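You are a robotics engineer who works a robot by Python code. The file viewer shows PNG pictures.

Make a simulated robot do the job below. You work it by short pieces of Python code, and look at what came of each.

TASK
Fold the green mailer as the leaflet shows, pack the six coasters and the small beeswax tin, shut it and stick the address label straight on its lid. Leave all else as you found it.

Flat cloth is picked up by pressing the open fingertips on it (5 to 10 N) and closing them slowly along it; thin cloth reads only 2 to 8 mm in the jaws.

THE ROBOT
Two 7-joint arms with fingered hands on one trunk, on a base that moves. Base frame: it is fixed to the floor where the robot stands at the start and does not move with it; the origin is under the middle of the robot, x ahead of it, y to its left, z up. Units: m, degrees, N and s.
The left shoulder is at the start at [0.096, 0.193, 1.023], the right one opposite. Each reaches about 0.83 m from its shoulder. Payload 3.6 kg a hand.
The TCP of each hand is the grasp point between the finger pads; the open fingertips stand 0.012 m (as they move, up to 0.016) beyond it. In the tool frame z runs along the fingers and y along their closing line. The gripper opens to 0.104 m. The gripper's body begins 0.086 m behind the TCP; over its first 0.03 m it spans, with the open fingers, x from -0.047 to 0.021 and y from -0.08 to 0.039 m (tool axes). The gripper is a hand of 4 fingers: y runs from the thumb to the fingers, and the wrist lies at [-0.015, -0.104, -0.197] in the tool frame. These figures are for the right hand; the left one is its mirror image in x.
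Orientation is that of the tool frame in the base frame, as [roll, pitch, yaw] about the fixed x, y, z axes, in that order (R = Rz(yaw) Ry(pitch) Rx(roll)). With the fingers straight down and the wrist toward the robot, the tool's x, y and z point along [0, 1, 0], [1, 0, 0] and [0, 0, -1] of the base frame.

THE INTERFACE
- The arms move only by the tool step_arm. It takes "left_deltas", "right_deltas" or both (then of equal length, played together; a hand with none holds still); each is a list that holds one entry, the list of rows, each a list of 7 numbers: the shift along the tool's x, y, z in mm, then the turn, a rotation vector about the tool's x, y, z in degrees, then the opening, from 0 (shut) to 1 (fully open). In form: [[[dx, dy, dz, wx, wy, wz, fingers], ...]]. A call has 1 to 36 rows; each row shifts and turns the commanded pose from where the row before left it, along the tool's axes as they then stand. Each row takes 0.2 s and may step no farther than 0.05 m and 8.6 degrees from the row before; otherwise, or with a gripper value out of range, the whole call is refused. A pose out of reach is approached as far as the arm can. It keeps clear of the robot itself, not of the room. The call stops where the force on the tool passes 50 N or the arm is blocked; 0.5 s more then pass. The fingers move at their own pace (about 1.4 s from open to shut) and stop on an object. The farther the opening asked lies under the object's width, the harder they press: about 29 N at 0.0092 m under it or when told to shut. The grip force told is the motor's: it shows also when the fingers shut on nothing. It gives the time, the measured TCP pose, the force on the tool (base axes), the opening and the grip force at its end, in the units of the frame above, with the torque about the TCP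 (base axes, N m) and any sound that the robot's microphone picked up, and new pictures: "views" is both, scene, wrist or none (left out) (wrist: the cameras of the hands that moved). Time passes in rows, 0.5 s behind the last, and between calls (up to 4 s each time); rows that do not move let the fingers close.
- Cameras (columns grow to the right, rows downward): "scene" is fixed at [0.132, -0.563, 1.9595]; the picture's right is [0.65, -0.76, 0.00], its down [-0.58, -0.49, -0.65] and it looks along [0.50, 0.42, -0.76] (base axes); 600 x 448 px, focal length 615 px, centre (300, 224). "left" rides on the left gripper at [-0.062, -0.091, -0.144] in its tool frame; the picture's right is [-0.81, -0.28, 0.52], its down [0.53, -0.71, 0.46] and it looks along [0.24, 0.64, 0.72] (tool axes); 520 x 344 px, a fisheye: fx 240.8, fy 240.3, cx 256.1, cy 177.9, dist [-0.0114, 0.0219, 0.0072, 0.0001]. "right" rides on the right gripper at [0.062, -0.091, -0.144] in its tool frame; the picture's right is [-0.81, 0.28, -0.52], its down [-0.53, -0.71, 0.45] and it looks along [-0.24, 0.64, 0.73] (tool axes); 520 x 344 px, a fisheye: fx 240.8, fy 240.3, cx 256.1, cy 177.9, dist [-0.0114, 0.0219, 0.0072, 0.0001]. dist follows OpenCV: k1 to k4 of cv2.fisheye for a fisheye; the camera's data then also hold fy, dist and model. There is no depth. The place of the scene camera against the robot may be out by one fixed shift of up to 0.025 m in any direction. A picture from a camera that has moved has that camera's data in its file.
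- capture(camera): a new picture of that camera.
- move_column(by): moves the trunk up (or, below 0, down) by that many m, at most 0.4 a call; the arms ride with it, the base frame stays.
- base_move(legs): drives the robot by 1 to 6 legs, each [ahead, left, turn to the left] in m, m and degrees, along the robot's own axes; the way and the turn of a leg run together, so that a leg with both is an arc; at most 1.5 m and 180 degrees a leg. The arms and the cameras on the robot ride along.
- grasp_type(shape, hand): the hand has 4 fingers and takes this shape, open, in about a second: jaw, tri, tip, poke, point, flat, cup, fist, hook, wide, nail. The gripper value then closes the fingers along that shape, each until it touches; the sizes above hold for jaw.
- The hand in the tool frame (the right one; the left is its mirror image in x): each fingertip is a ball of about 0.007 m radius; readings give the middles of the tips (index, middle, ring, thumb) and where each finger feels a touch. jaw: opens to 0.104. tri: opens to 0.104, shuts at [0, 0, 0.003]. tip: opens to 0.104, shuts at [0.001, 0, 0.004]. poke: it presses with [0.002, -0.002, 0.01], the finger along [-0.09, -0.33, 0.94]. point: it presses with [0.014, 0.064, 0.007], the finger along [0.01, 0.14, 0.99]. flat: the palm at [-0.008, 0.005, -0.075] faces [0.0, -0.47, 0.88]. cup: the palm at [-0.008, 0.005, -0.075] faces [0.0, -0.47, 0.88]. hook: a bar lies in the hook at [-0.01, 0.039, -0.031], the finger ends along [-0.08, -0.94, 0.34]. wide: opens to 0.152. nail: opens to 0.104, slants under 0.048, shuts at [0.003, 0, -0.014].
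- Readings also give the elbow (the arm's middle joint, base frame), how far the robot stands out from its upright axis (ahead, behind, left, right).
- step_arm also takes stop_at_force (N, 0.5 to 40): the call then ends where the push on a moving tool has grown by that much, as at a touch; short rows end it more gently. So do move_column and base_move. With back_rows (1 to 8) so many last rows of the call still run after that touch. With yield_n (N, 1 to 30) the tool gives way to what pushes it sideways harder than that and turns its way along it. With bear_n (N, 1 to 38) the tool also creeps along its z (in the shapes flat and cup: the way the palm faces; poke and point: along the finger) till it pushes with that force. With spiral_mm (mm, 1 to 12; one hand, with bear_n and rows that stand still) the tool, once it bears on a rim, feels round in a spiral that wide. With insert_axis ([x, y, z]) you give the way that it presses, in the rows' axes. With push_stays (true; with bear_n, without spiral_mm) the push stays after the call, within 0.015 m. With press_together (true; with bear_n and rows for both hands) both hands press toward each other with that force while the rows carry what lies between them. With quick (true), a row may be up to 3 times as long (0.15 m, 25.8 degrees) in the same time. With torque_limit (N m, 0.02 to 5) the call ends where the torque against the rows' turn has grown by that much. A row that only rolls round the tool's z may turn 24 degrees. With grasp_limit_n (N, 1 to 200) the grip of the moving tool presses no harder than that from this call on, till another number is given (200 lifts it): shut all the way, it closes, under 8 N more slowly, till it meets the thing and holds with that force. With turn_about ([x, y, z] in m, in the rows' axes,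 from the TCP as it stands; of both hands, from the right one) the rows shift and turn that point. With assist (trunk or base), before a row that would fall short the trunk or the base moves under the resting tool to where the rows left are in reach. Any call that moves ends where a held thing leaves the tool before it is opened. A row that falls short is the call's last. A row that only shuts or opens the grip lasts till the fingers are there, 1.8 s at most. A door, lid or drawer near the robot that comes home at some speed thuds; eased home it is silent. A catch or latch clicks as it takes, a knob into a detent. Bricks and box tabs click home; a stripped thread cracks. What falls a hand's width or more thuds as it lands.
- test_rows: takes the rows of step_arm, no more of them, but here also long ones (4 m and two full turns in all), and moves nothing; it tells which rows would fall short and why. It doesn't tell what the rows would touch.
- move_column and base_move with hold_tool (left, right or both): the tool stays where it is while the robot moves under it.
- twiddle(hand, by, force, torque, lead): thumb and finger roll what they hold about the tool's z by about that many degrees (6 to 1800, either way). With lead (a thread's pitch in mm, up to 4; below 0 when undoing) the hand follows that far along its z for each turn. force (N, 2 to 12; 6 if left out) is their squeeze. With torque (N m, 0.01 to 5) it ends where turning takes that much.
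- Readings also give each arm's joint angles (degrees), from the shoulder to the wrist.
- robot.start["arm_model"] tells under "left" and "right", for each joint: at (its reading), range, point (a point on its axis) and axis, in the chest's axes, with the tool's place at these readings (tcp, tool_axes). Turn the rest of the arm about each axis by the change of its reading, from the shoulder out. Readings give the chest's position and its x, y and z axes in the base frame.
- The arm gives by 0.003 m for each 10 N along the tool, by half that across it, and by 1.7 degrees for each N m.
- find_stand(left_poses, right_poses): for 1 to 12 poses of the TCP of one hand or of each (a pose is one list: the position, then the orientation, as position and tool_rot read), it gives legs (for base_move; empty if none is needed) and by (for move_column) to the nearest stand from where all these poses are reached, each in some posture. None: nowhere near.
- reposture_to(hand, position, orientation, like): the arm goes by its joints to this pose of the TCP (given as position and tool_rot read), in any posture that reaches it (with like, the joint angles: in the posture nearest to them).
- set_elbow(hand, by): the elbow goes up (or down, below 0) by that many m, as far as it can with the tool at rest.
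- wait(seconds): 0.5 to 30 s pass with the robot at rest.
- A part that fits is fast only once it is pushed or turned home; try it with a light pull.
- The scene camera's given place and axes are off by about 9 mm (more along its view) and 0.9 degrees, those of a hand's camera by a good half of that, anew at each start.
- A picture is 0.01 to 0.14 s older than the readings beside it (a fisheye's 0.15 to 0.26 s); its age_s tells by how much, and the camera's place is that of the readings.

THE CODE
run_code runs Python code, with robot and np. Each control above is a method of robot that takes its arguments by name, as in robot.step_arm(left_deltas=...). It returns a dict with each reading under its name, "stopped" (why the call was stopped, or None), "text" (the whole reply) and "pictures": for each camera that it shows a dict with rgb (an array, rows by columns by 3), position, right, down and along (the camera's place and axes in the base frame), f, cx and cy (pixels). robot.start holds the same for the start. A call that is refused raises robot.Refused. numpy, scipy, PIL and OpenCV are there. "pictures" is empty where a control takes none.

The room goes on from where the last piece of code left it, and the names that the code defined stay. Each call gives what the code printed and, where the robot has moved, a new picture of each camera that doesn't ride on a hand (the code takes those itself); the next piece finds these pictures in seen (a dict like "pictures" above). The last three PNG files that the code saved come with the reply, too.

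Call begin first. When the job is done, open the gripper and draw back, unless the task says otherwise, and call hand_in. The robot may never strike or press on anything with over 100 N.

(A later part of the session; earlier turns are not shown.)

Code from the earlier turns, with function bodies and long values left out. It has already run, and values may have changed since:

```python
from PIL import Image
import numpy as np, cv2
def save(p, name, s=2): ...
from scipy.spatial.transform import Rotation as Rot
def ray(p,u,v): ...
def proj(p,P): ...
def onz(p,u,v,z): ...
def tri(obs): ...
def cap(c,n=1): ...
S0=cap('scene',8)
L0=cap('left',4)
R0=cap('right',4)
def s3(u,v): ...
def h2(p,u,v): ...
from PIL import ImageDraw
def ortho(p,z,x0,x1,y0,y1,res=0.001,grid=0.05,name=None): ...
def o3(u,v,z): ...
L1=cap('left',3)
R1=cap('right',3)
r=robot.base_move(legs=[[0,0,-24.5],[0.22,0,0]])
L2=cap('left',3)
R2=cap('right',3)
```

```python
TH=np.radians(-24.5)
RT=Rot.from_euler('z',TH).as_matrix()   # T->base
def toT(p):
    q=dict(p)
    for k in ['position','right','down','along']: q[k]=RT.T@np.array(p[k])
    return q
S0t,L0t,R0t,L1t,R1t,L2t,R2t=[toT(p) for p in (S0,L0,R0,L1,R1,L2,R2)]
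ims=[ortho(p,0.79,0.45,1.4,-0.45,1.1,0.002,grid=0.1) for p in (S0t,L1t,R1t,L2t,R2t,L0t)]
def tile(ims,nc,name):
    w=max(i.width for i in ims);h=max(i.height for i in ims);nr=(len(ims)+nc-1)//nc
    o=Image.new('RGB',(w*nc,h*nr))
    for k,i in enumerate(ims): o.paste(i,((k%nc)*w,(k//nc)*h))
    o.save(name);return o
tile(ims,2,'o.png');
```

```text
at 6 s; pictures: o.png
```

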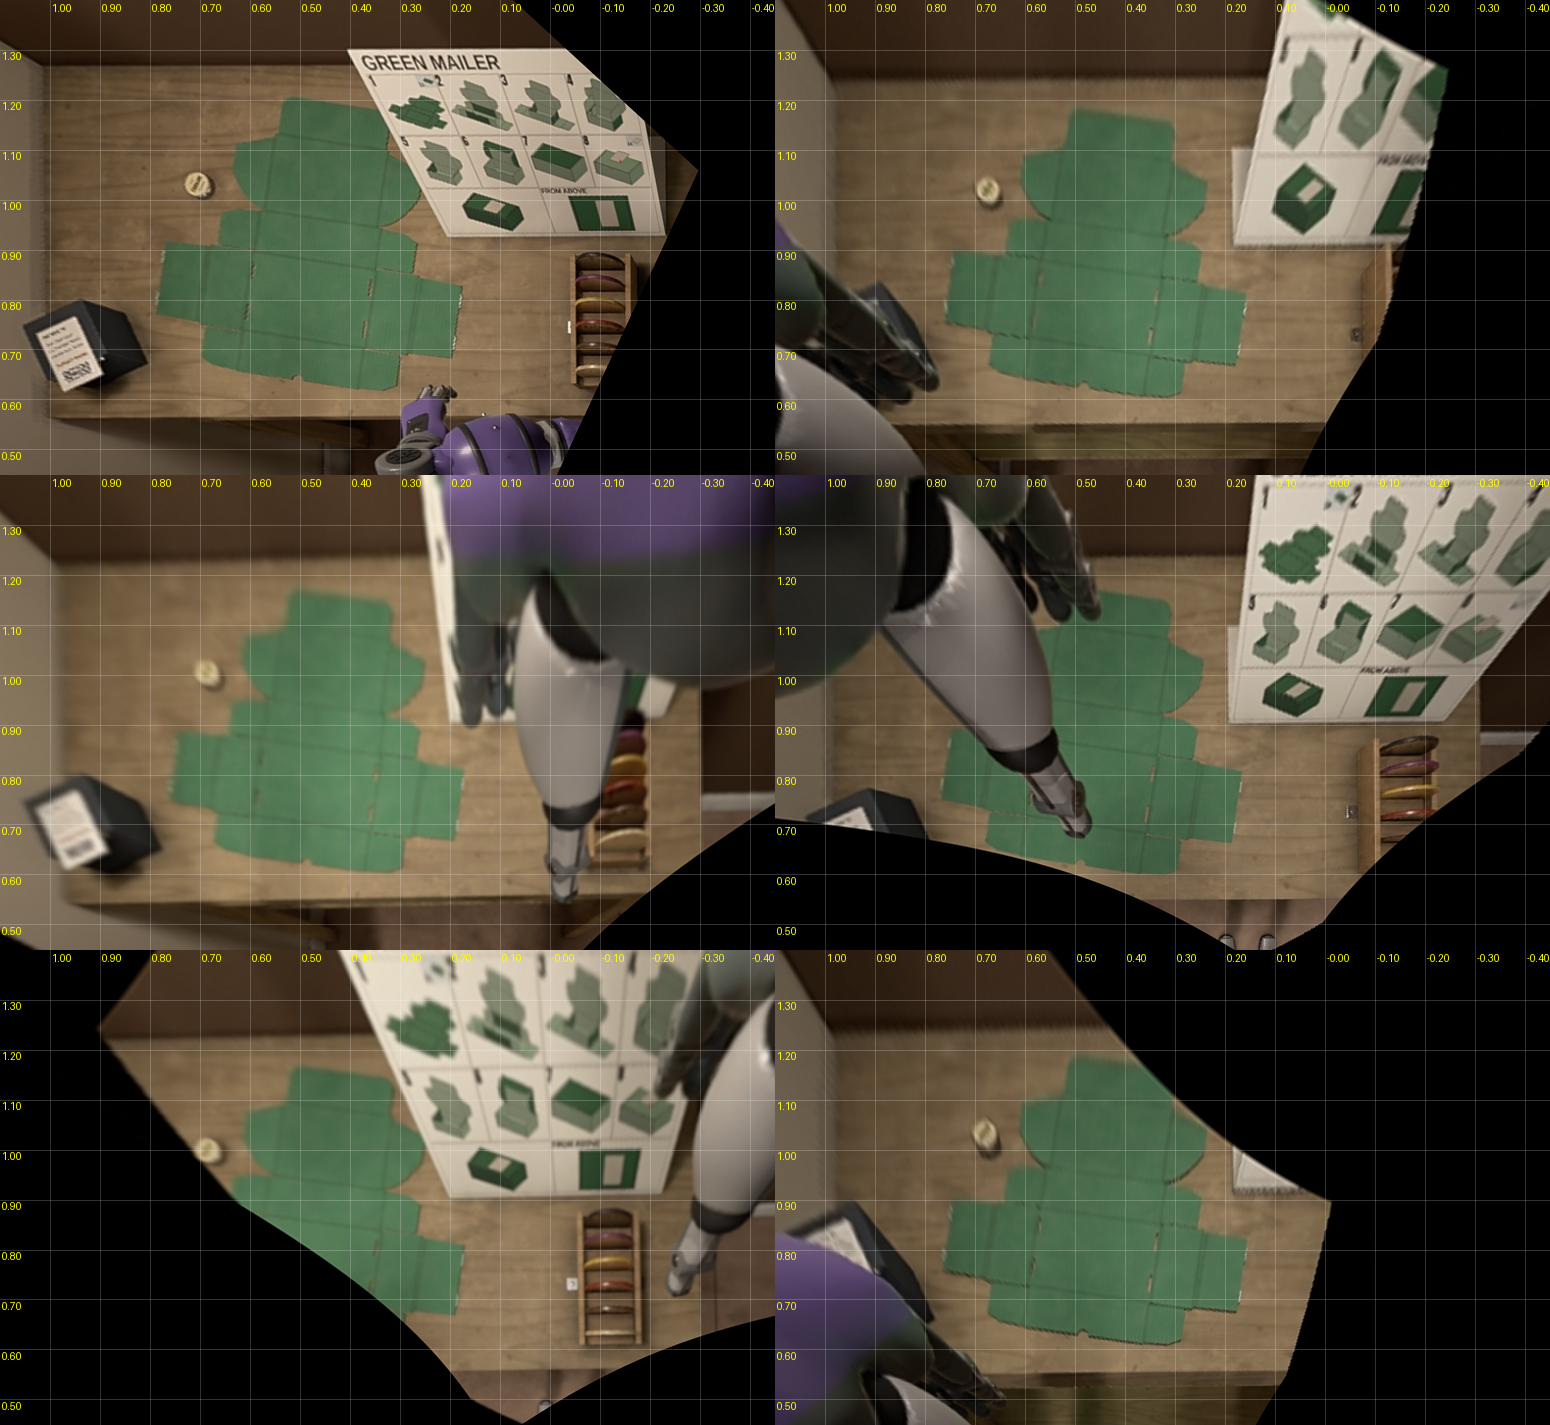

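```python
st={}
def upd(r):
    for k,v in r.items():
        if k not in('pictures',): st[k]=v
    st['stopped']=r.get('stopped'); return r
def pose(h):
    return RT.T@np.array(st[h+'_position']), RT.T@Rot.from_euler('xyz',st[h+'_tool_rot'],degrees=True).as_matrix()
def force(h): return RT.T@np.array(st[h+'_wrist_force'])
def rpos():
    x,y,hd=st['robot x, y, heading']; return (RT.T@np.array([x,y,0]))[:2],hd-np.degrees(TH)
R_DOWN=np.array([[0,1,0],[1,0,0],[0,0,-1.]]).T
def Rz(a): return Rot.from_euler('z',a,degrees=True).as_matrix()
def Ry(a): return Rot.from_euler('y',a,degrees=True).as_matrix()
def Rx(a): return Rot.from_euler('x',a,degrees=True).as_matrix()
def ori(yaw=0,pitch=0,roll=0):
    # yaw about vertical; pitch>0: fingers (tool z) swing forward (toward tool y); roll about heading axis (>0: tool z swings to the left)
    return Rz(yaw)@Rx(roll)@Ry(-pitch)@R_DOWN
def capT(c,n=1): return toT(cap(c,n))
def show(hs=('left','right')):
    for h in hs:
        p,R=pose(h)
        print(h,'p',p,'z',R[:,2].round(2),'y',R[:,1].round(2),'F',force(h).round(1),'w',st[h+'_gripper_width'],'gf',st[h+'_finger_force'],'elb',(RT.T@np.array(st[h+'_elbow'])).round(2),'q',np.round(st[h+'_joint angles']).astype(int))
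    if st.get('stopped'): print('STOPPED',st['stopped'])
upd(r)
r=upd(robot.base_move(legs=[[0.04,0.2,-0.6]]))
print(rpos(),r['stopped'],st['stands out']);show()
L3=capT('left',3);R3=capT('right',3)
save(L3,'left.png');save(R3,'right.png')
```

```text
(array([0.2607, 0.2064]), np.float64(0.1999999999999993)) None [0.567, 0.26, 0.528, 0.425]
left p [0.737  0.5299 1.1906] z [-0. -0. -1.] y [ 1.  0. -0.] F [0.8 0.7 0.9] w 0.1036 gf 0.1 elb [0.49 0.66 1.17] q [  86   57  -17  112   66 -111   29]
right p [0.7509 0.0877 1.1681] z [-0.   -0.01 -1.  ] y [ 1.  0. -0.] F [0.2 0.6 0.6] w 0.1036 gf 0.1 elb [ 0.59 -0.15  1.18] q [ 101   34  -45  117   57 -115   59]
at 9 s; pictures: scene, left.png, right.png
```

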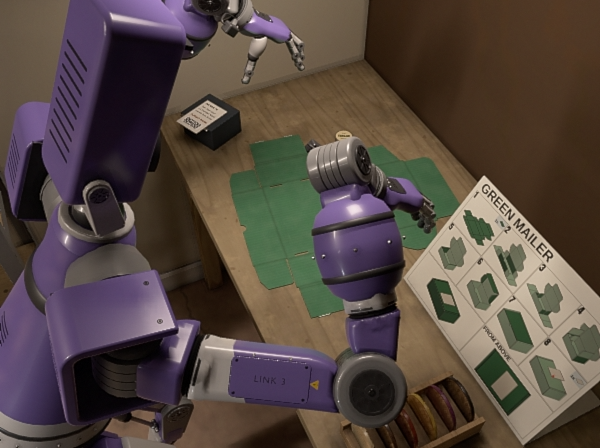

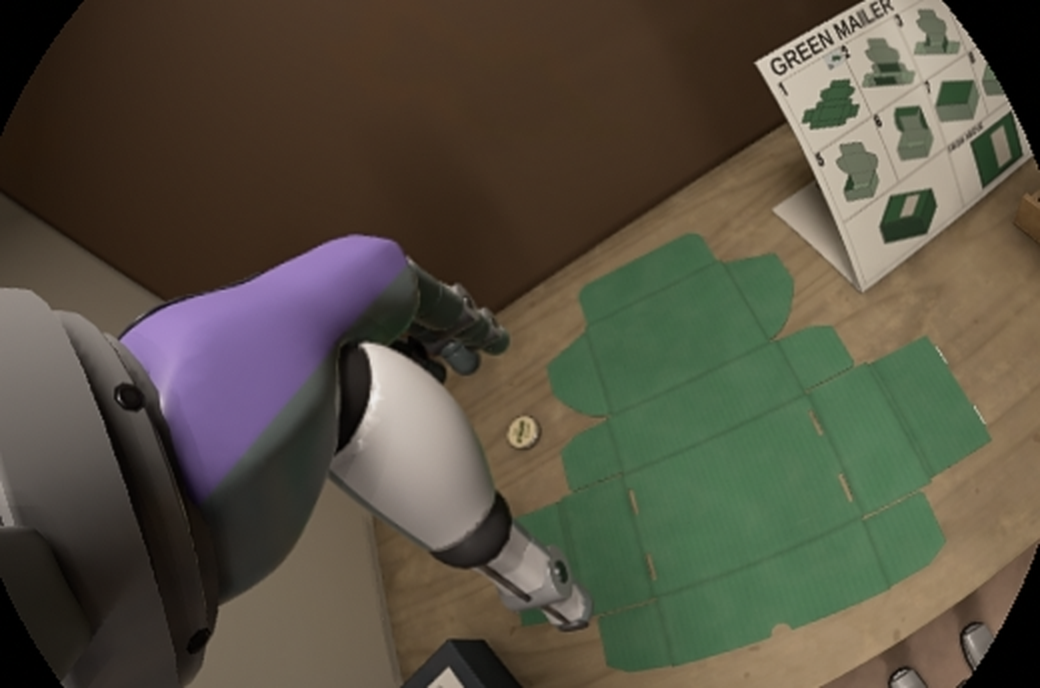

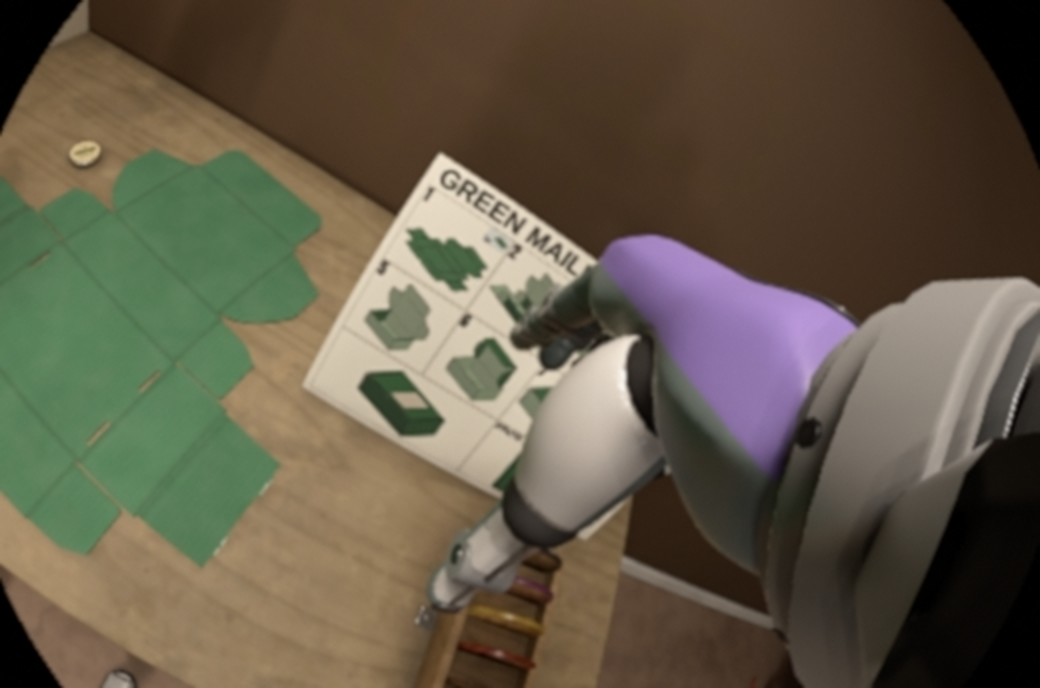

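```python
cmd={};grip={'left':1.0,'right':1.0}
def sync(h=None):
    for k in ([h] if h else ['left','right']): cmd[k]=pose(k)
sync()
def interp(h,wps,step=0.03,ang=7.0,ns=None):
    p0,R0=cmd[h];g0=grip[h];out=[];nn=[]
    for i,w in enumerate(wps):
        p1=p0 if w[0] is None else np.array(w[0],float)
        R1=R0 if len(w)<2 or w[1] is None else w[1]
        g1=g0 if len(w)<3 or w[2] is None else w[2]
        rv=Rot.from_matrix(R0.T@R1).as_rotvec()
        n=max(1,int(np.ceil(np.linalg.norm(p1-p0)/step-1e-6)),int(np.ceil(np.degrees(np.linalg.norm(rv))/ang-1e-6)))
        if len(w)>3: n=max(n,w[3])
        if ns is not None: n=ns[i]
        nn.append(n)
        for k in range(1,n+1):
            t=k/n; out.append((p0+(p1-p0)*t,R0@Rot.from_rotvec(rv*t).as_matrix(),g0+(g1-g0)*t))
        p0,R0,g0=p1,R1,g1
    return out,nn
def torows(start,ps):
    p0,R0=start;rows=[]
    for p,R,g in ps:
        rows.append([*(R0.T@(p-p0)*1000),*np.degrees(Rot.from_matrix(R0.T@R).as_rotvec()),float(np.clip(g,0,1))]);p0,R0=p,R
    return [[float(x) for x in r] for r in rows]
last={}
def go(left=None,right=None,step=0.03,ang=7.0,v=True,test=False,**kw):
    W={h:w for h,w in (('left',left),('right',right)) if w is not None}
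    P={h:interp(h,w,step,ang) for h,w in W.items()}
    if len(W)==2:
        if len(left)==len(right):
            ns=np.maximum(P['left'][1],P['right'][1]);P={h:interp(h,w,step,ang,ns) for h,w in W.items()}
    P={h:x[0] for h,x in P.items()}
    n=max(len(x) for x in P.values())
    for h in P: P[h]+= [P[h][-1]]*(n-len(P[h]))
    if test:
        r=robot.test_rows(**{h+'_deltas':[torows(cmd[h],P[h])] for h in P}); print(r['text']); return r
    for i in range(0,n,36):
        r=upd(robot.step_arm(views='none',**{h+'_deltas':[torows(cmd[h],P[h][i:i+36])] for h in P},**kw))
        last['r']=r
        for h in P:
            e=P[h][i:i+36][-1];cmd[h]=(e[0],e[1]);grip[h]=e[2]
        if r['stopped'] or 'bear_n' in kw or 'yield_n' in kw:
            for h in P: sync(h)
            if r['stopped']: break
    if v:
        show(list(P))
        for h in P:
            p,R=pose(h);e=np.linalg.norm(p-cmd[h][0]);a=np.degrees(Rot.from_matrix(R.T@cmd[h][1]).magnitude())
            if e>0.0015 or a>1: print('  err',h,(p-cmd[h][0])*1000,round(a,1))
    return r
# right hand back a little; left camera toward the leaflet
go(right=[([0.62,-0.10,1.15],ori(0,20))],left=[([0.80,0.30,1.12],ori(-20,25))],test=True)
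```

```text
right hand would fall short: row 6, 7, 8, 9 (row 6: joint 4 at its end (1 is at the shoulder); short by 0.014 m and 1.0 degrees; the last pose is in reach with the trunk moved by -0.1 m; with assist the robot looks for a place from which the rows are in reach)
left fingertips at the last pose, as now bent (base frame): [[0.886, -0.101, 1.143], [0.899, -0.09, 1.143], [0.91, -0.077, 1.147], [0.814, -0.022, 1.094]]
right fingertips at the last pose, as now bent (base frame): [[0.576, -0.366, 1.166], [0.57, -0.382, 1.165], [0.562, -0.397, 1.169], [0.473, -0.325, 1.127]]
at 9 s; pictures: scene
```

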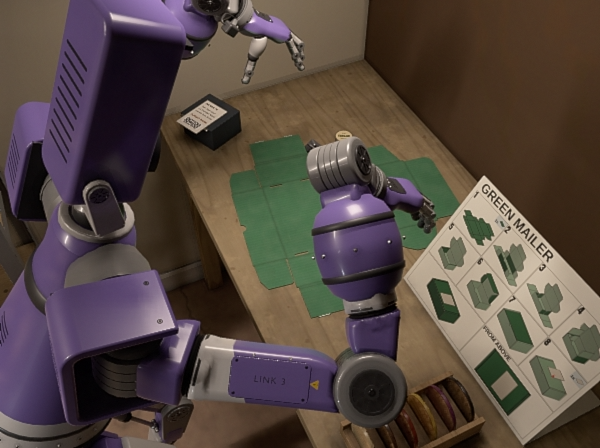

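```python
go(right=[([0.68,-0.15,1.10],ori(0,10))],left=[([0.82,0.24,1.08],ori(-15,15))],test=True)
go(right=[([0.68,-0.15,1.10],ori(0,10))],left=[([0.82,0.24,1.08],ori(-15,15))])
L4=capT('left',4);save(L4,'left.png',3)
```

```text
every row is in reach
left fingertips at the last pose, as now bent (base frame): [[0.885, -0.163, 1.093], [0.896, -0.15, 1.093], [0.907, -0.137, 1.097], [0.801, -0.086, 1.064]]
right fingertips at the last pose, as now bent (base frame): [[0.612, -0.437, 1.106], [0.606, -0.453, 1.105], [0.598, -0.469, 1.109], [0.504, -0.395, 1.087]]
left p [0.8201 0.239  1.0793] z [ 0.24 -0.06 -0.97] y [ 0.94 -0.25  0.25] F [-0.6  0.1 -0.1] w 0.1036 gf 0.0 elb [0.58 0.53 1.1 ] q [ 85  28 -52 114  33 -87  47]
right p [ 0.6786 -0.1515  1.0993] z [ 0.18  0.   -0.98] y [0.98 0.   0.18] F [-0.5  0.3  0.6] w 0.1036 gf 0.0 elb [ 0.28 -0.3   1.27] q [ 79 104 -49 133  71 -52  43]
  err right [-1.3636 -1.5164 -0.7   ] 0.2
at 12 s; pictures: scene, left.png
```

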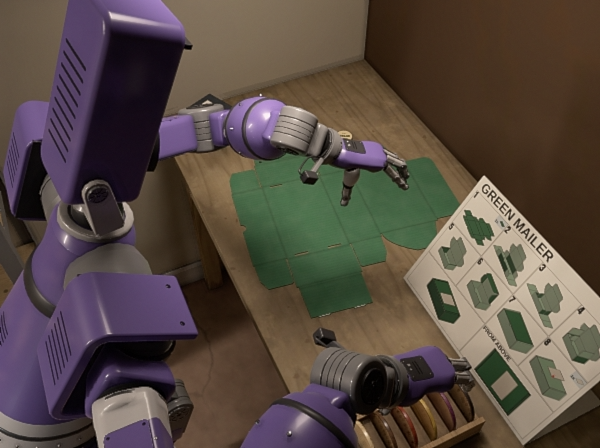

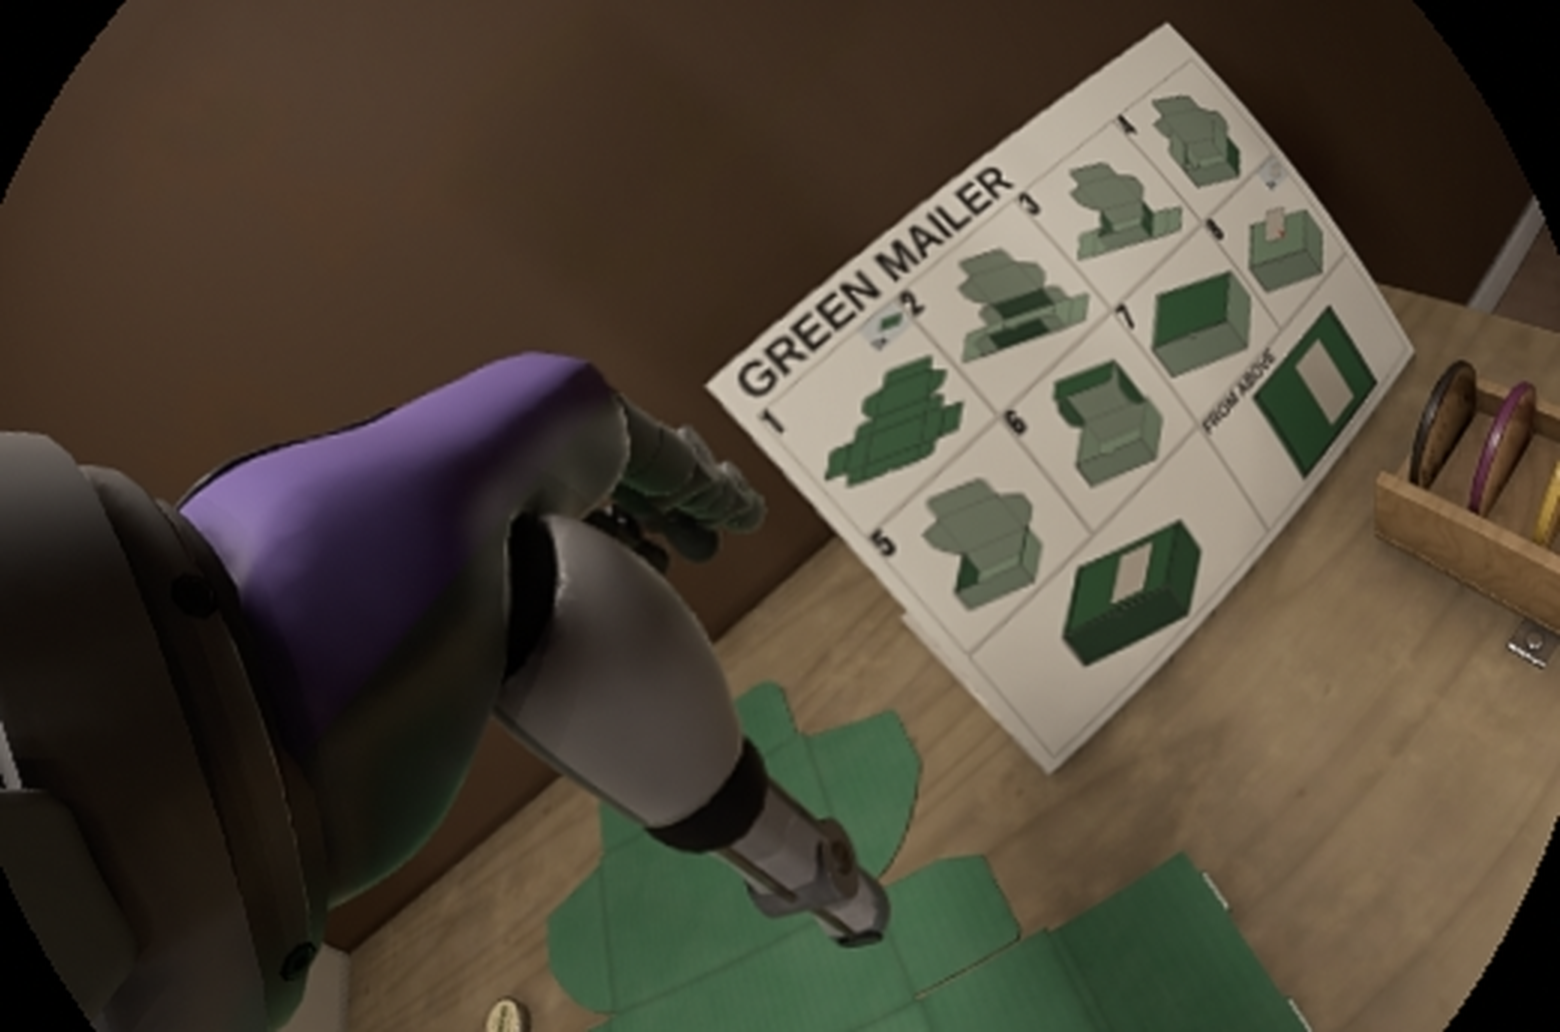

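```python
def rectify(p,corners,W,H,name=None):
    # corners TL,TR,BR,BL pixel coords; works through undistorted rays
    ds=np.array([ray(p,*c)[1] for c in corners])
    a=np.linalg.solve(np.stack([ds[1],ds[3],-ds[2]],1),ds[0]) # d0 = a0 d1 + a1 d3 - a2 d2
    P0=ds[0];P1=a[0]*ds[1];P3=a[1]*ds[3]
    s,t=np.meshgrid(np.linspace(0,1,W),np.linspace(0,1,H))
    P=p['position']+P0+s[...,None]*(P1-P0)+t[...,None]*(P3-P0)
    uv=proj(p,P).astype(np.float32);print('aspect',np.linalg.norm(P1-P0)/np.linalg.norm(P3-P0))
    im=Image.fromarray(cv2.remap(p['rgb'],uv[...,0],uv[...,1],cv2.INTER_CUBIC))
    if name: im.save(name)
    return im
c3=lambda u,v:((u+.5)/3-.5,(v+.5)/3-.5)
rectify(L4,[c3(705,385),c3(1167,22),c3(1415,352),c3(1050,773)],1500,1125,'leaf.png')
ortho(L3,0.792,0.55,1.25,0.1,0.85,0.0005,name='o.png');
```

```text
aspect 1.390409239336191
at 12 s; pictures: leaf.png, o.png
```

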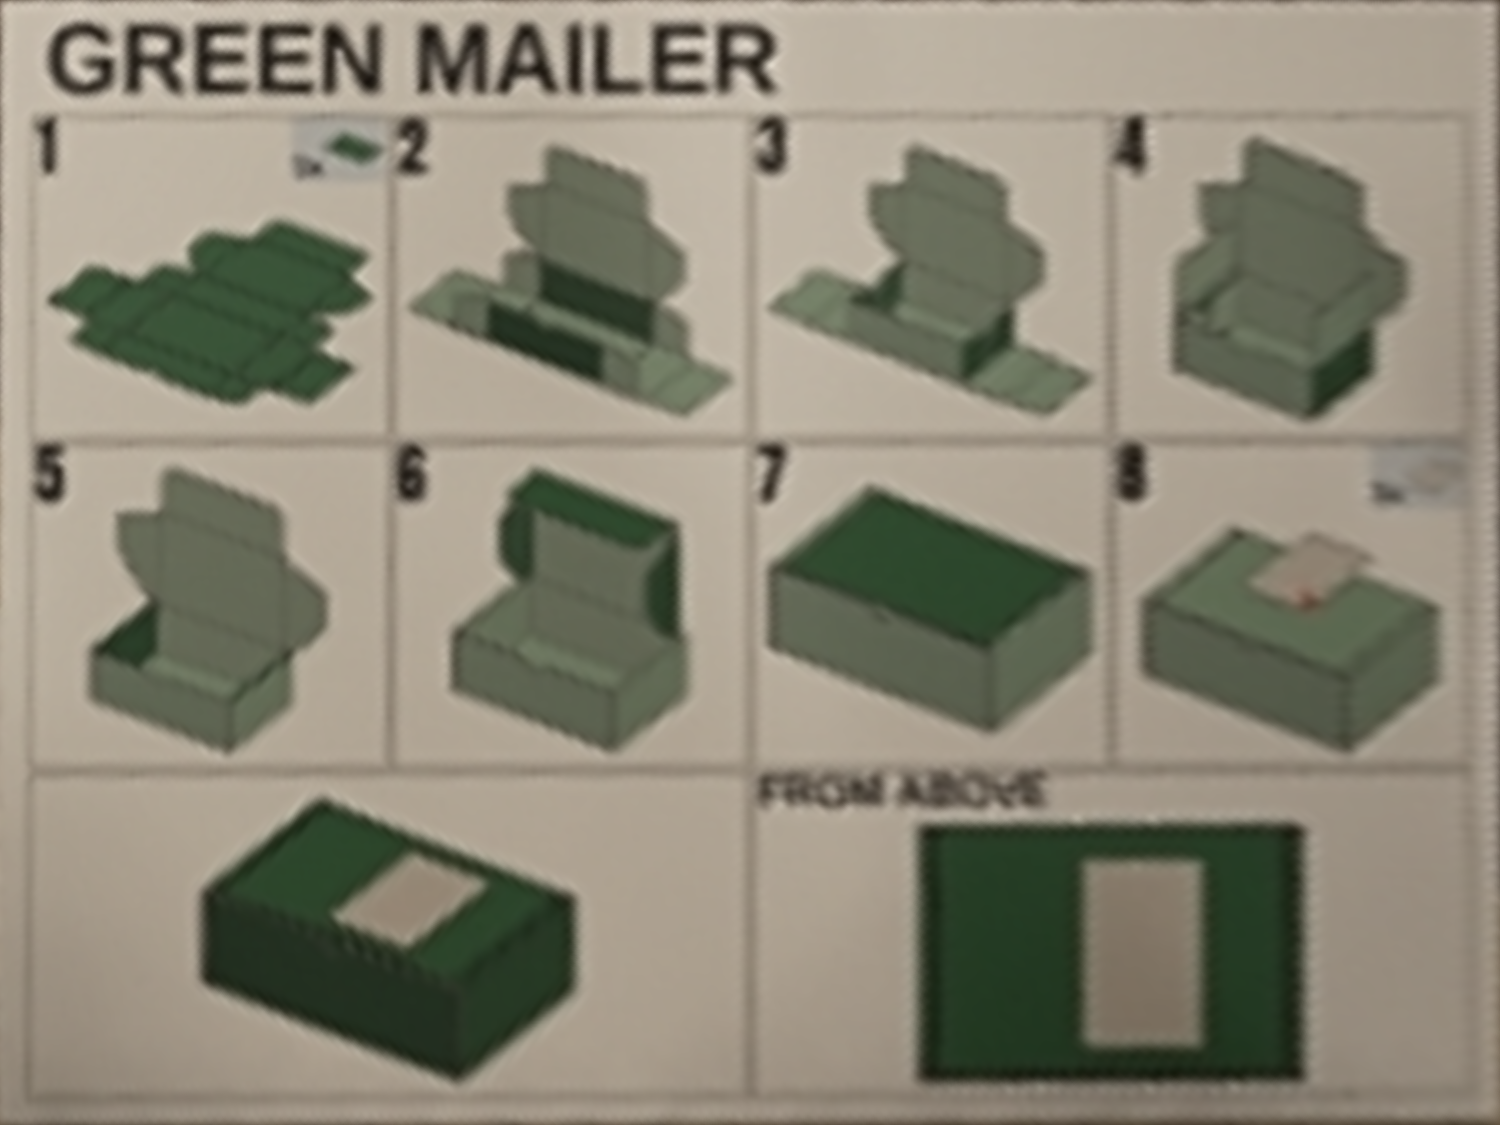

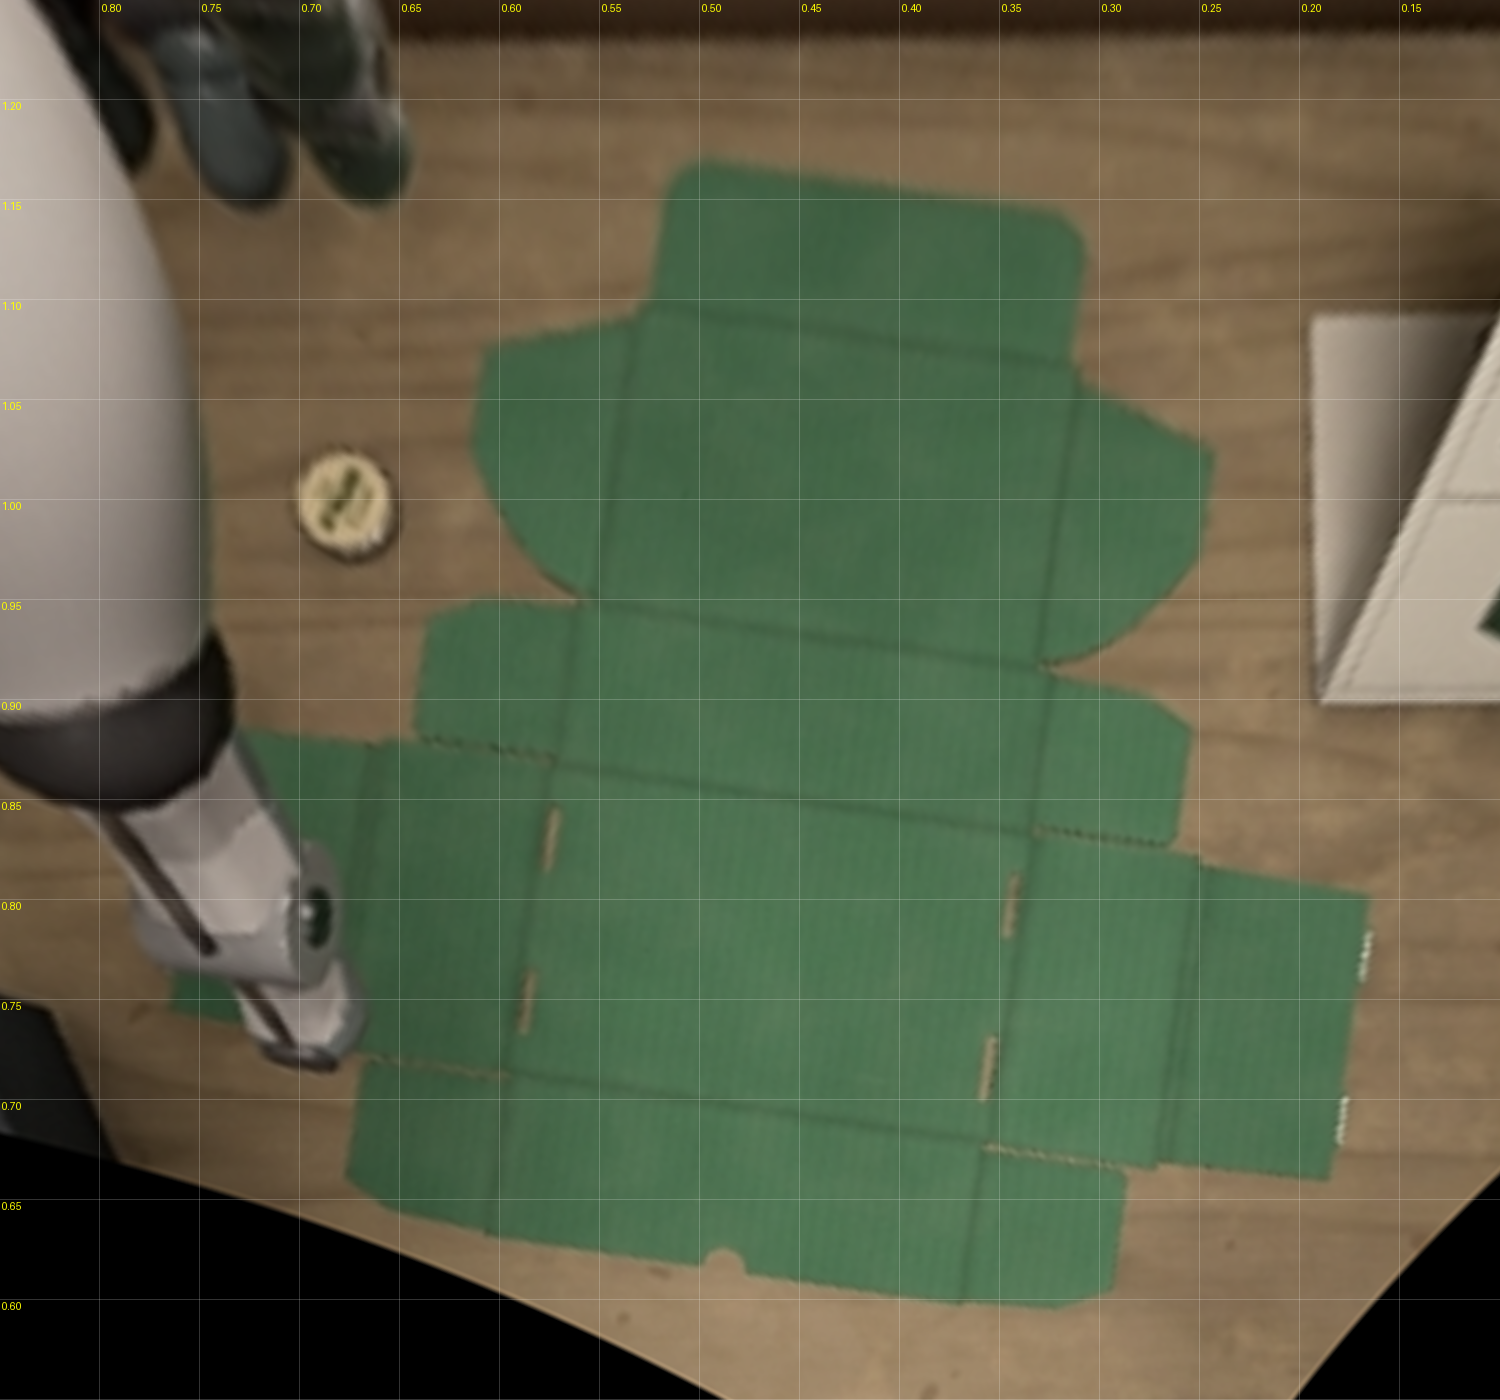

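```python
r=upd(robot.base_move(legs=[[0.0,0.19,0]]));sync()
print(rpos(),r['stopped'],st['stands out']);show()
views={'left':[L0t,L1t,L2t,L3,L4],'right':[R0t,R1t,R2t,R3]}
def both():
    a=capT('left',3);b=capT('right',3);views['left'].append(a);views['right'].append(b);return a,b
a,b=both()
T1=dict(left=[([0.80,0.62,0.98],ori(-10,10))],right=[([0.76,0.25,0.98],ori(10,10))])
go(**T1,test=True)
go(**T1);a,b=both()
save(a,'left.png');save(b,'right.png')
```

```text
(array([0.2597, 0.3916]), np.float64(0.10000000000000142)) None [0.632, 0.26, 0.396, 0.569]
left p [0.8196 0.4278 1.0797] z [ 0.25 -0.07 -0.97] y [ 0.93 -0.25  0.26] F [-0.1 -0.3  0.2] w 0.1036 gf 0.1 elb [0.58 0.71 1.11] q [ 85  28 -52 114  33 -87  47]
right p [0.679  0.0378 1.0992] z [ 0.18 -0.   -0.98] y [0.98 0.   0.18] F [-0.9  1.1  0.9] w 0.1036 gf 0.1 elb [ 0.28 -0.11  1.27] q [ 79 104 -49 134  71 -52  43]
every row is in reach
left fingertips at the last pose, as now bent (base frame): [[1.028, 0.194, 0.987], [1.039, 0.208, 0.986], [1.049, 0.222, 0.991], [0.936, 0.265, 0.968]]
right fingertips at the last pose, as now bent (base frame): [[0.851, -0.097, 0.987], [0.848, -0.114, 0.986], [0.843, -0.13, 0.99], [0.738, -0.074, 0.968]]
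left p [0.8005 0.6197 0.981 ] z [ 0.18 -0.03 -0.98] y [ 0.97 -0.17  0.18] F [-0.3 -0.   0.1] w 0.1036 gf 0.1 elb [0.45 0.84 1.1 ] q [ 64  59 -43 117  42 -65  39]
right p [0.7586 0.2487 0.9816] z [ 0.17  0.03 -0.98] y [0.97 0.17 0.18] F [0.5 0.4 0.4] w 0.1036 gf 0.0 elb [ 0.49 -0.04  1.11] q [ 74  54 -59 128  32 -75  57]
  err right [-1.4193 -1.332   1.6   ] 0.1
at 16 s; pictures: scene, left.png, right.png
```

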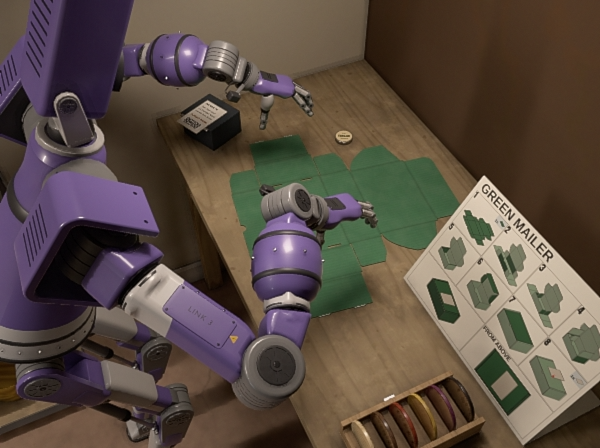

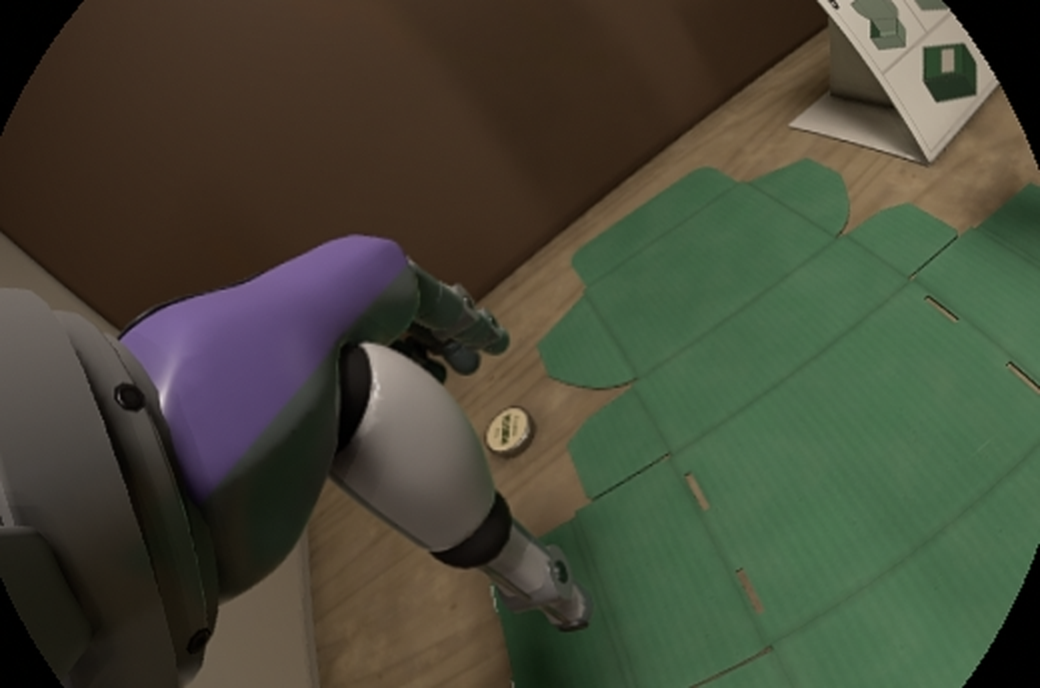

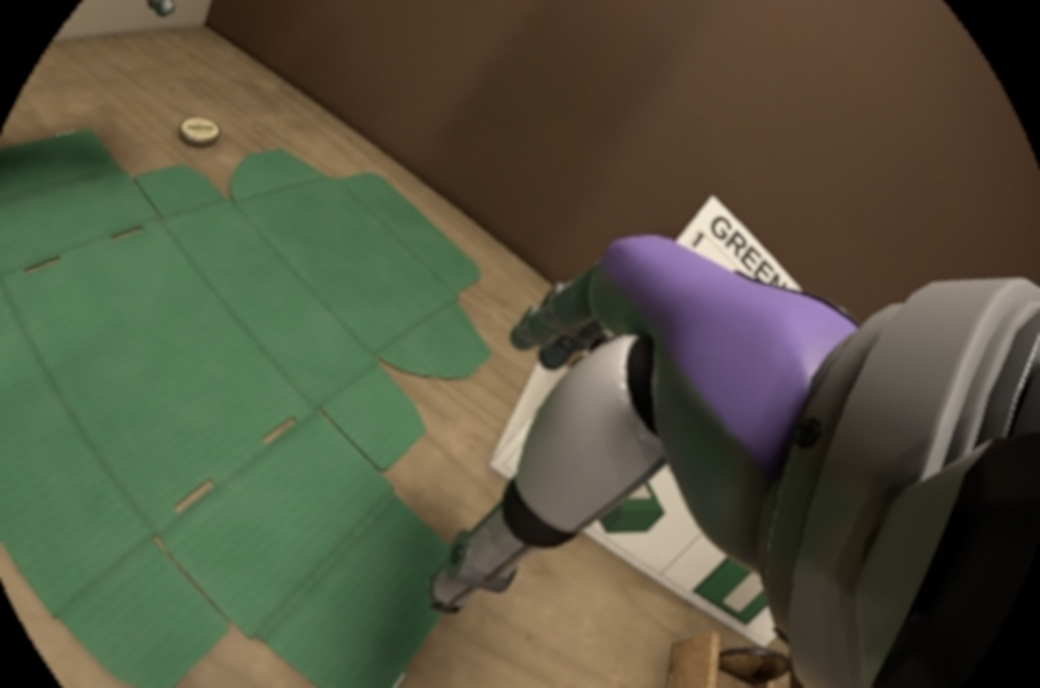

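```python
for T1 in [dict(left=[([0.78,0.56,0.92],ori(-35,0))],right=[([0.72,0.30,0.92],ori(30,0))]),
           dict(left=[([0.72,0.58,0.90],ori(5,30))],right=[([0.70,0.28,0.90],ori(-5,30))]),
           ]:
    r=go(**T1,test=True)
    if 'every row' in r['text']:
        go(**T1);a,b=both()
save(a,'left.png',3);save(b,'right.png')
```

```text
every row is in reach
left fingertips at the last pose, as now bent (base frame): [[0.965, 0.133, 0.917], [0.98, 0.141, 0.916], [0.996, 0.148, 0.92], [0.911, 0.237, 0.918]]
right fingertips at the last pose, as now bent (base frame): [[0.835, -0.015, 0.917], [0.838, -0.032, 0.916], [0.839, -0.049, 0.92], [0.719, -0.032, 0.918]]
left p [0.7795 0.5583 0.9205] z [ 0.  0. -1.] y [ 0.82 -0.57 -0.  ] F [-0.4  0.1  0.4] w 0.1036 gf 0.0 elb [0.48 0.81 1.09] q [ 68  51 -51 107  58 -62  11]
right p [0.7184 0.2992 0.9215] z [ 0.  0. -1.] y [0.86 0.5  0.  ] F [ 1.  -0.8  0.3] w 0.1036 gf 0.1 elb [ 0.5  -0.02  1.09] q [ 74  50 -66 123  43 -68  40]
  err left [-0.4528 -1.6543  0.5   ] 0.3
  err right [-1.5745 -0.8376  1.5   ] 0.3
every row is in reach
left fingertips at the last pose, as now bent (base frame): [[0.942, 0.206, 0.926], [0.949, 0.222, 0.926], [0.953, 0.238, 0.93], [0.848, 0.246, 0.869]]
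right fingertips at the last pose, as now bent (base frame): [[0.8, -0.057, 0.927], [0.792, -0.072, 0.926], [0.782, -0.086, 0.93], [0.708, -0.012, 0.869]]
left p [0.718  0.5784 0.8998] z [ 0.5   0.05 -0.87] y [0.86 0.08 0.5 ] F [-0.4 -0.8  0.6] w 0.1036 gf 0.1 elb [0.36 0.81 1.01] q [ 28  50 -42 132 -23 -67  72]
right p [0.6988 0.2781 0.9017] z [ 0.5  -0.04 -0.87] y [ 0.86 -0.08  0.5 ] F [ 0.7  0.6 -0.8] w 0.1036 gf 0.1 elb [0.43 0.   1.01] q [ 48  44 -70 133 -28 -86  81]
  err left [-2.0215 -1.5788 -0.2   ] 0.2
  err right [-1.2179 -1.878   1.7   ] 0.0
at 20 s; pictures: scene, left.png, right.png
```

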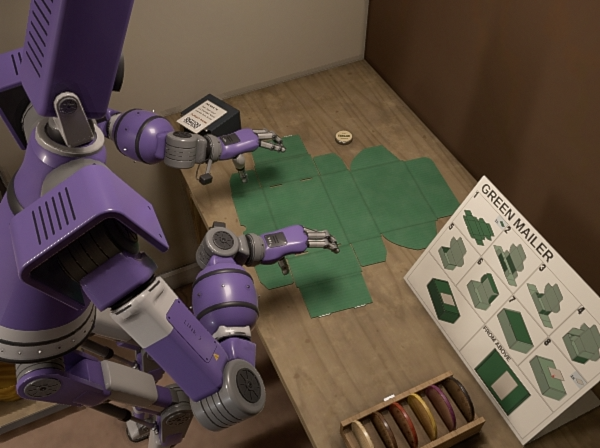

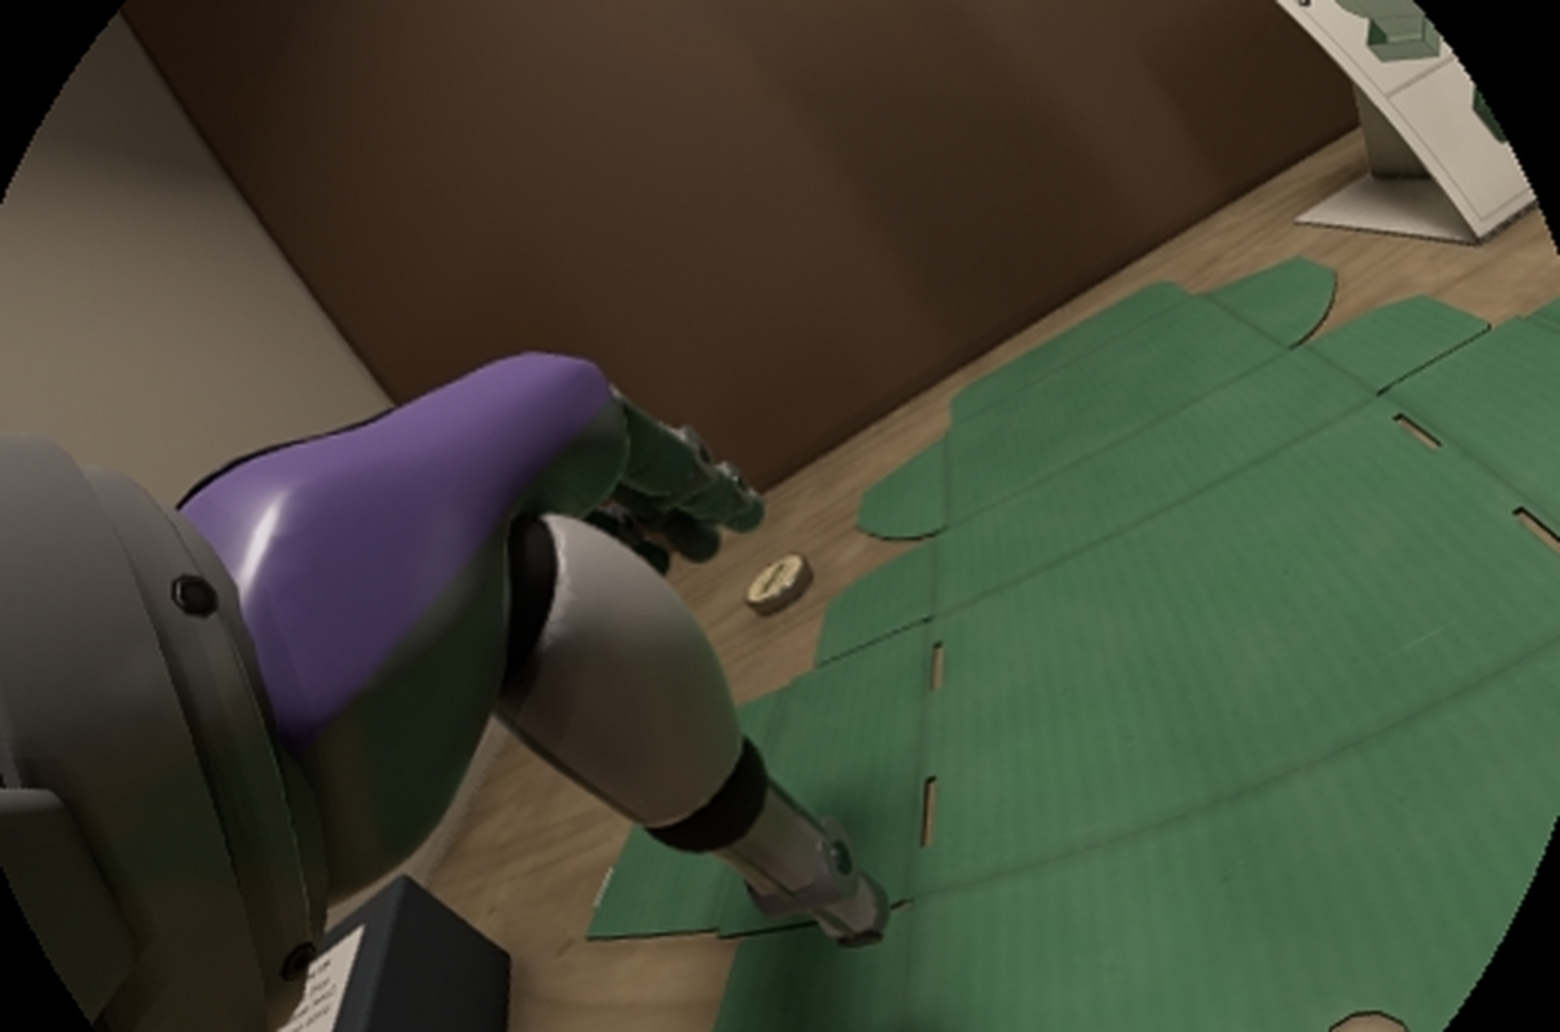

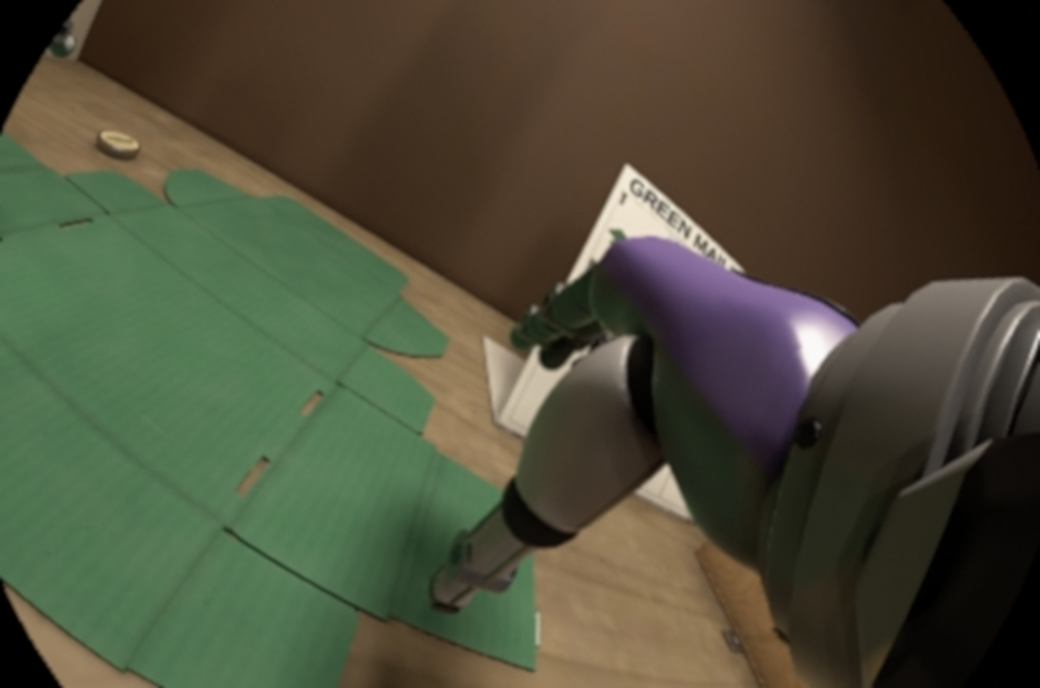

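```python
from scipy.optimize import least_squares
def patch(p,c,z,half,res=0.0005):
    n=int(round(half/res));a=np.arange(-n,n+1)*res
    Y,X=np.meshgrid(c[1]-a,c[0]-a);P=np.stack([X,Y,np.full_like(X,z)],-1)
    uv=proj(p,P).astype(np.float32)
    im=cv2.remap(p['rgb'].astype(np.float32),uv[...,0],uv[...,1],cv2.INTER_CUBIC)
    h,w=p['rgb'].shape[:2]
    ok=(uv[...,0]>1)&(uv[...,0]<w-2)&(uv[...,1]>1)&(uv[...,1]<h-2)
    return im,ok
def green(im): return (im[...,1]-im[...,0])/(im[...,1]+im[...,0]+10)
px=[(690,160),(1075,220),(645,310),(1078,375),(487,347),(1214,453),(585,600),(1045,665),(428,620),(1193,732),(418,735),(1185,848),(552,838),(527,1002),(1012,905),(988,1068),(1369,895),(1329,1180),(1140,1170),(1112,1290),(725,1258),(347,1178)]
F0=np.array([[1.25-r*0.0005,0.85-c*0.0005] for c,r in px])
allv=[('left',p) for p in views['left']]+[('right',p) for p in views['right']]+[('scene',S0t)]
def corr(p,x):
    q=dict(p);A=np.stack([p['right'],p['down'],p['along']],1)
    A2=A@Rot.from_rotvec(x[3:6]).as_matrix()
    q['position']=p['position']+A@x[:3];q['right'],q['down'],q['along']=A2.T
    return q
CAL={c:np.zeros(6) for c in('left','right','scene')};zt=0.792;F=F0.copy()
for it in range(3):
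    obs=[]
    ref=corr(L3,CAL['left'])
    for j in range(len(F)):
        uvr=proj(L3,[*F0[j],0.792]);c=onz(ref,*uvr,zt)[:2]
        t,_=patch(ref,c,zt,0.022);t=green(t)
        for i,(cam,p) in enumerate(allv):
            q=corr(p,CAL[cam]);hw=(0.055 if cam=='scene' else 0.042) if it==0 else 0.030
            im,ok=patch(q,c,zt,hw)
            if ok.mean()<(0.9 if it==0 else 0.99): continue
            m=cv2.matchTemplate(green(im),t,cv2.TM_CCOEFF_NORMED);_,mx,_,loc=cv2.minMaxLoc(m)
            if mx<(0.93 if j not in(12,13,14,15) else 0.75): continue
            o=(m.shape[0]-1)/2
            P=[c[0]-(loc[1]-o)*0.0005,c[1]-(loc[0]-o)*0.0005,zt]
            obs.append((i,j,proj(q,P)))
    def res(x):
        cal={'left':x[:6],'right':x[6:12],'scene':x[12:18]};z=x[18];Fp=x[19:].reshape(-1,2)
        qs=[corr(p,cal[c]) for c,p in allv]
        out=[proj(qs[i],[*Fp[j],z])-uv for i,j,uv in obs]
        return np.concatenate([np.ravel(out),x[:3]/0.004*.5,x[3:6]/0.008*.5,x[6:9]/0.004*.5,x[9:12]/0.008*.5,x[12:15]/0.02*.5,x[15:18]/0.016*.5])
    s=least_squares(res,np.r_[CAL['left'],CAL['right'],CAL['scene'],zt,F.ravel()],loss='soft_l1',f_scale=0.5,x_scale=0.01)
    x=s.x;CAL={'left':x[:6],'right':x[6:12],'scene':x[12:18]};zt=x[18];F=x[19:].reshape(-1,2)
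    e=np.linalg.norm(res(x)[:2*len(obs)].reshape(-1,2),axis=1)
    print(len(obs),np.median(e),zt,CAL)
print([(allv[i][0],sum(1 for o in obs if o[0]==i),round(float(np.median([e[k] for k,o in enumerate(obs) if o[0]==i] or [0])),2)) for i in range(len(allv))])
```

```text
284 0.5267268203313694 0.8005902391898034 {'left': array([-0.0004, -0.0029,  0.0007, -0.0061, -0.0084, -0.0058]), 'right': array([ 0.0053,  0.0007, -0.0069,  0.0045, -0.0026,  0.0049]), 'scene': array([-0.0043,  0.0012,  0.022 , -0.0061, -0.0076, -0.0067])}
285 0.49764104103882173 0.8007210506510885 {'left': array([-0.0005, -0.0027,  0.0005, -0.006 , -0.0086, -0.0059]), 'right': array([ 0.0055,  0.0006, -0.007 ,  0.0045, -0.0031,  0.005 ]), 'scene': array([-0.0017,  0.0028,  0.0244, -0.005 , -0.0094, -0.0066])}
285 0.511430144506071 0.8008540796127608 {'left': array([-0.0007, -0.0028,  0.0006, -0.0057, -0.0084, -0.006 ]), 'right': array([ 0.0057,  0.0005, -0.007 ,  0.0045, -0.0031,  0.0051]), 'scene': array([-0.0016,  0.0019,  0.0239, -0.0055, -0.0094, -0.0067])}
[('left', 17, 0.32), ('left', 20, 0.2), ('left', 13, 0.49), ('left', 21, 0.59), ('left', 8, 3.39), ('left', 10, 1.94), ('left', 15, 1.29), ('left', 14, 0.3), ('left', 14, 0.65), ('right', 18, 0.4), ('right', 21, 0.3), ('right', 13, 0.47), ('right', 19, 0.56), ('right', 16, 2.34), ('right', 15, 0.26), ('right', 15, 0.78), ('right', 15, 0.72), ('scene', 21, 0.17)]
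at 20 s; pictures: none, as the robot has not moved
```

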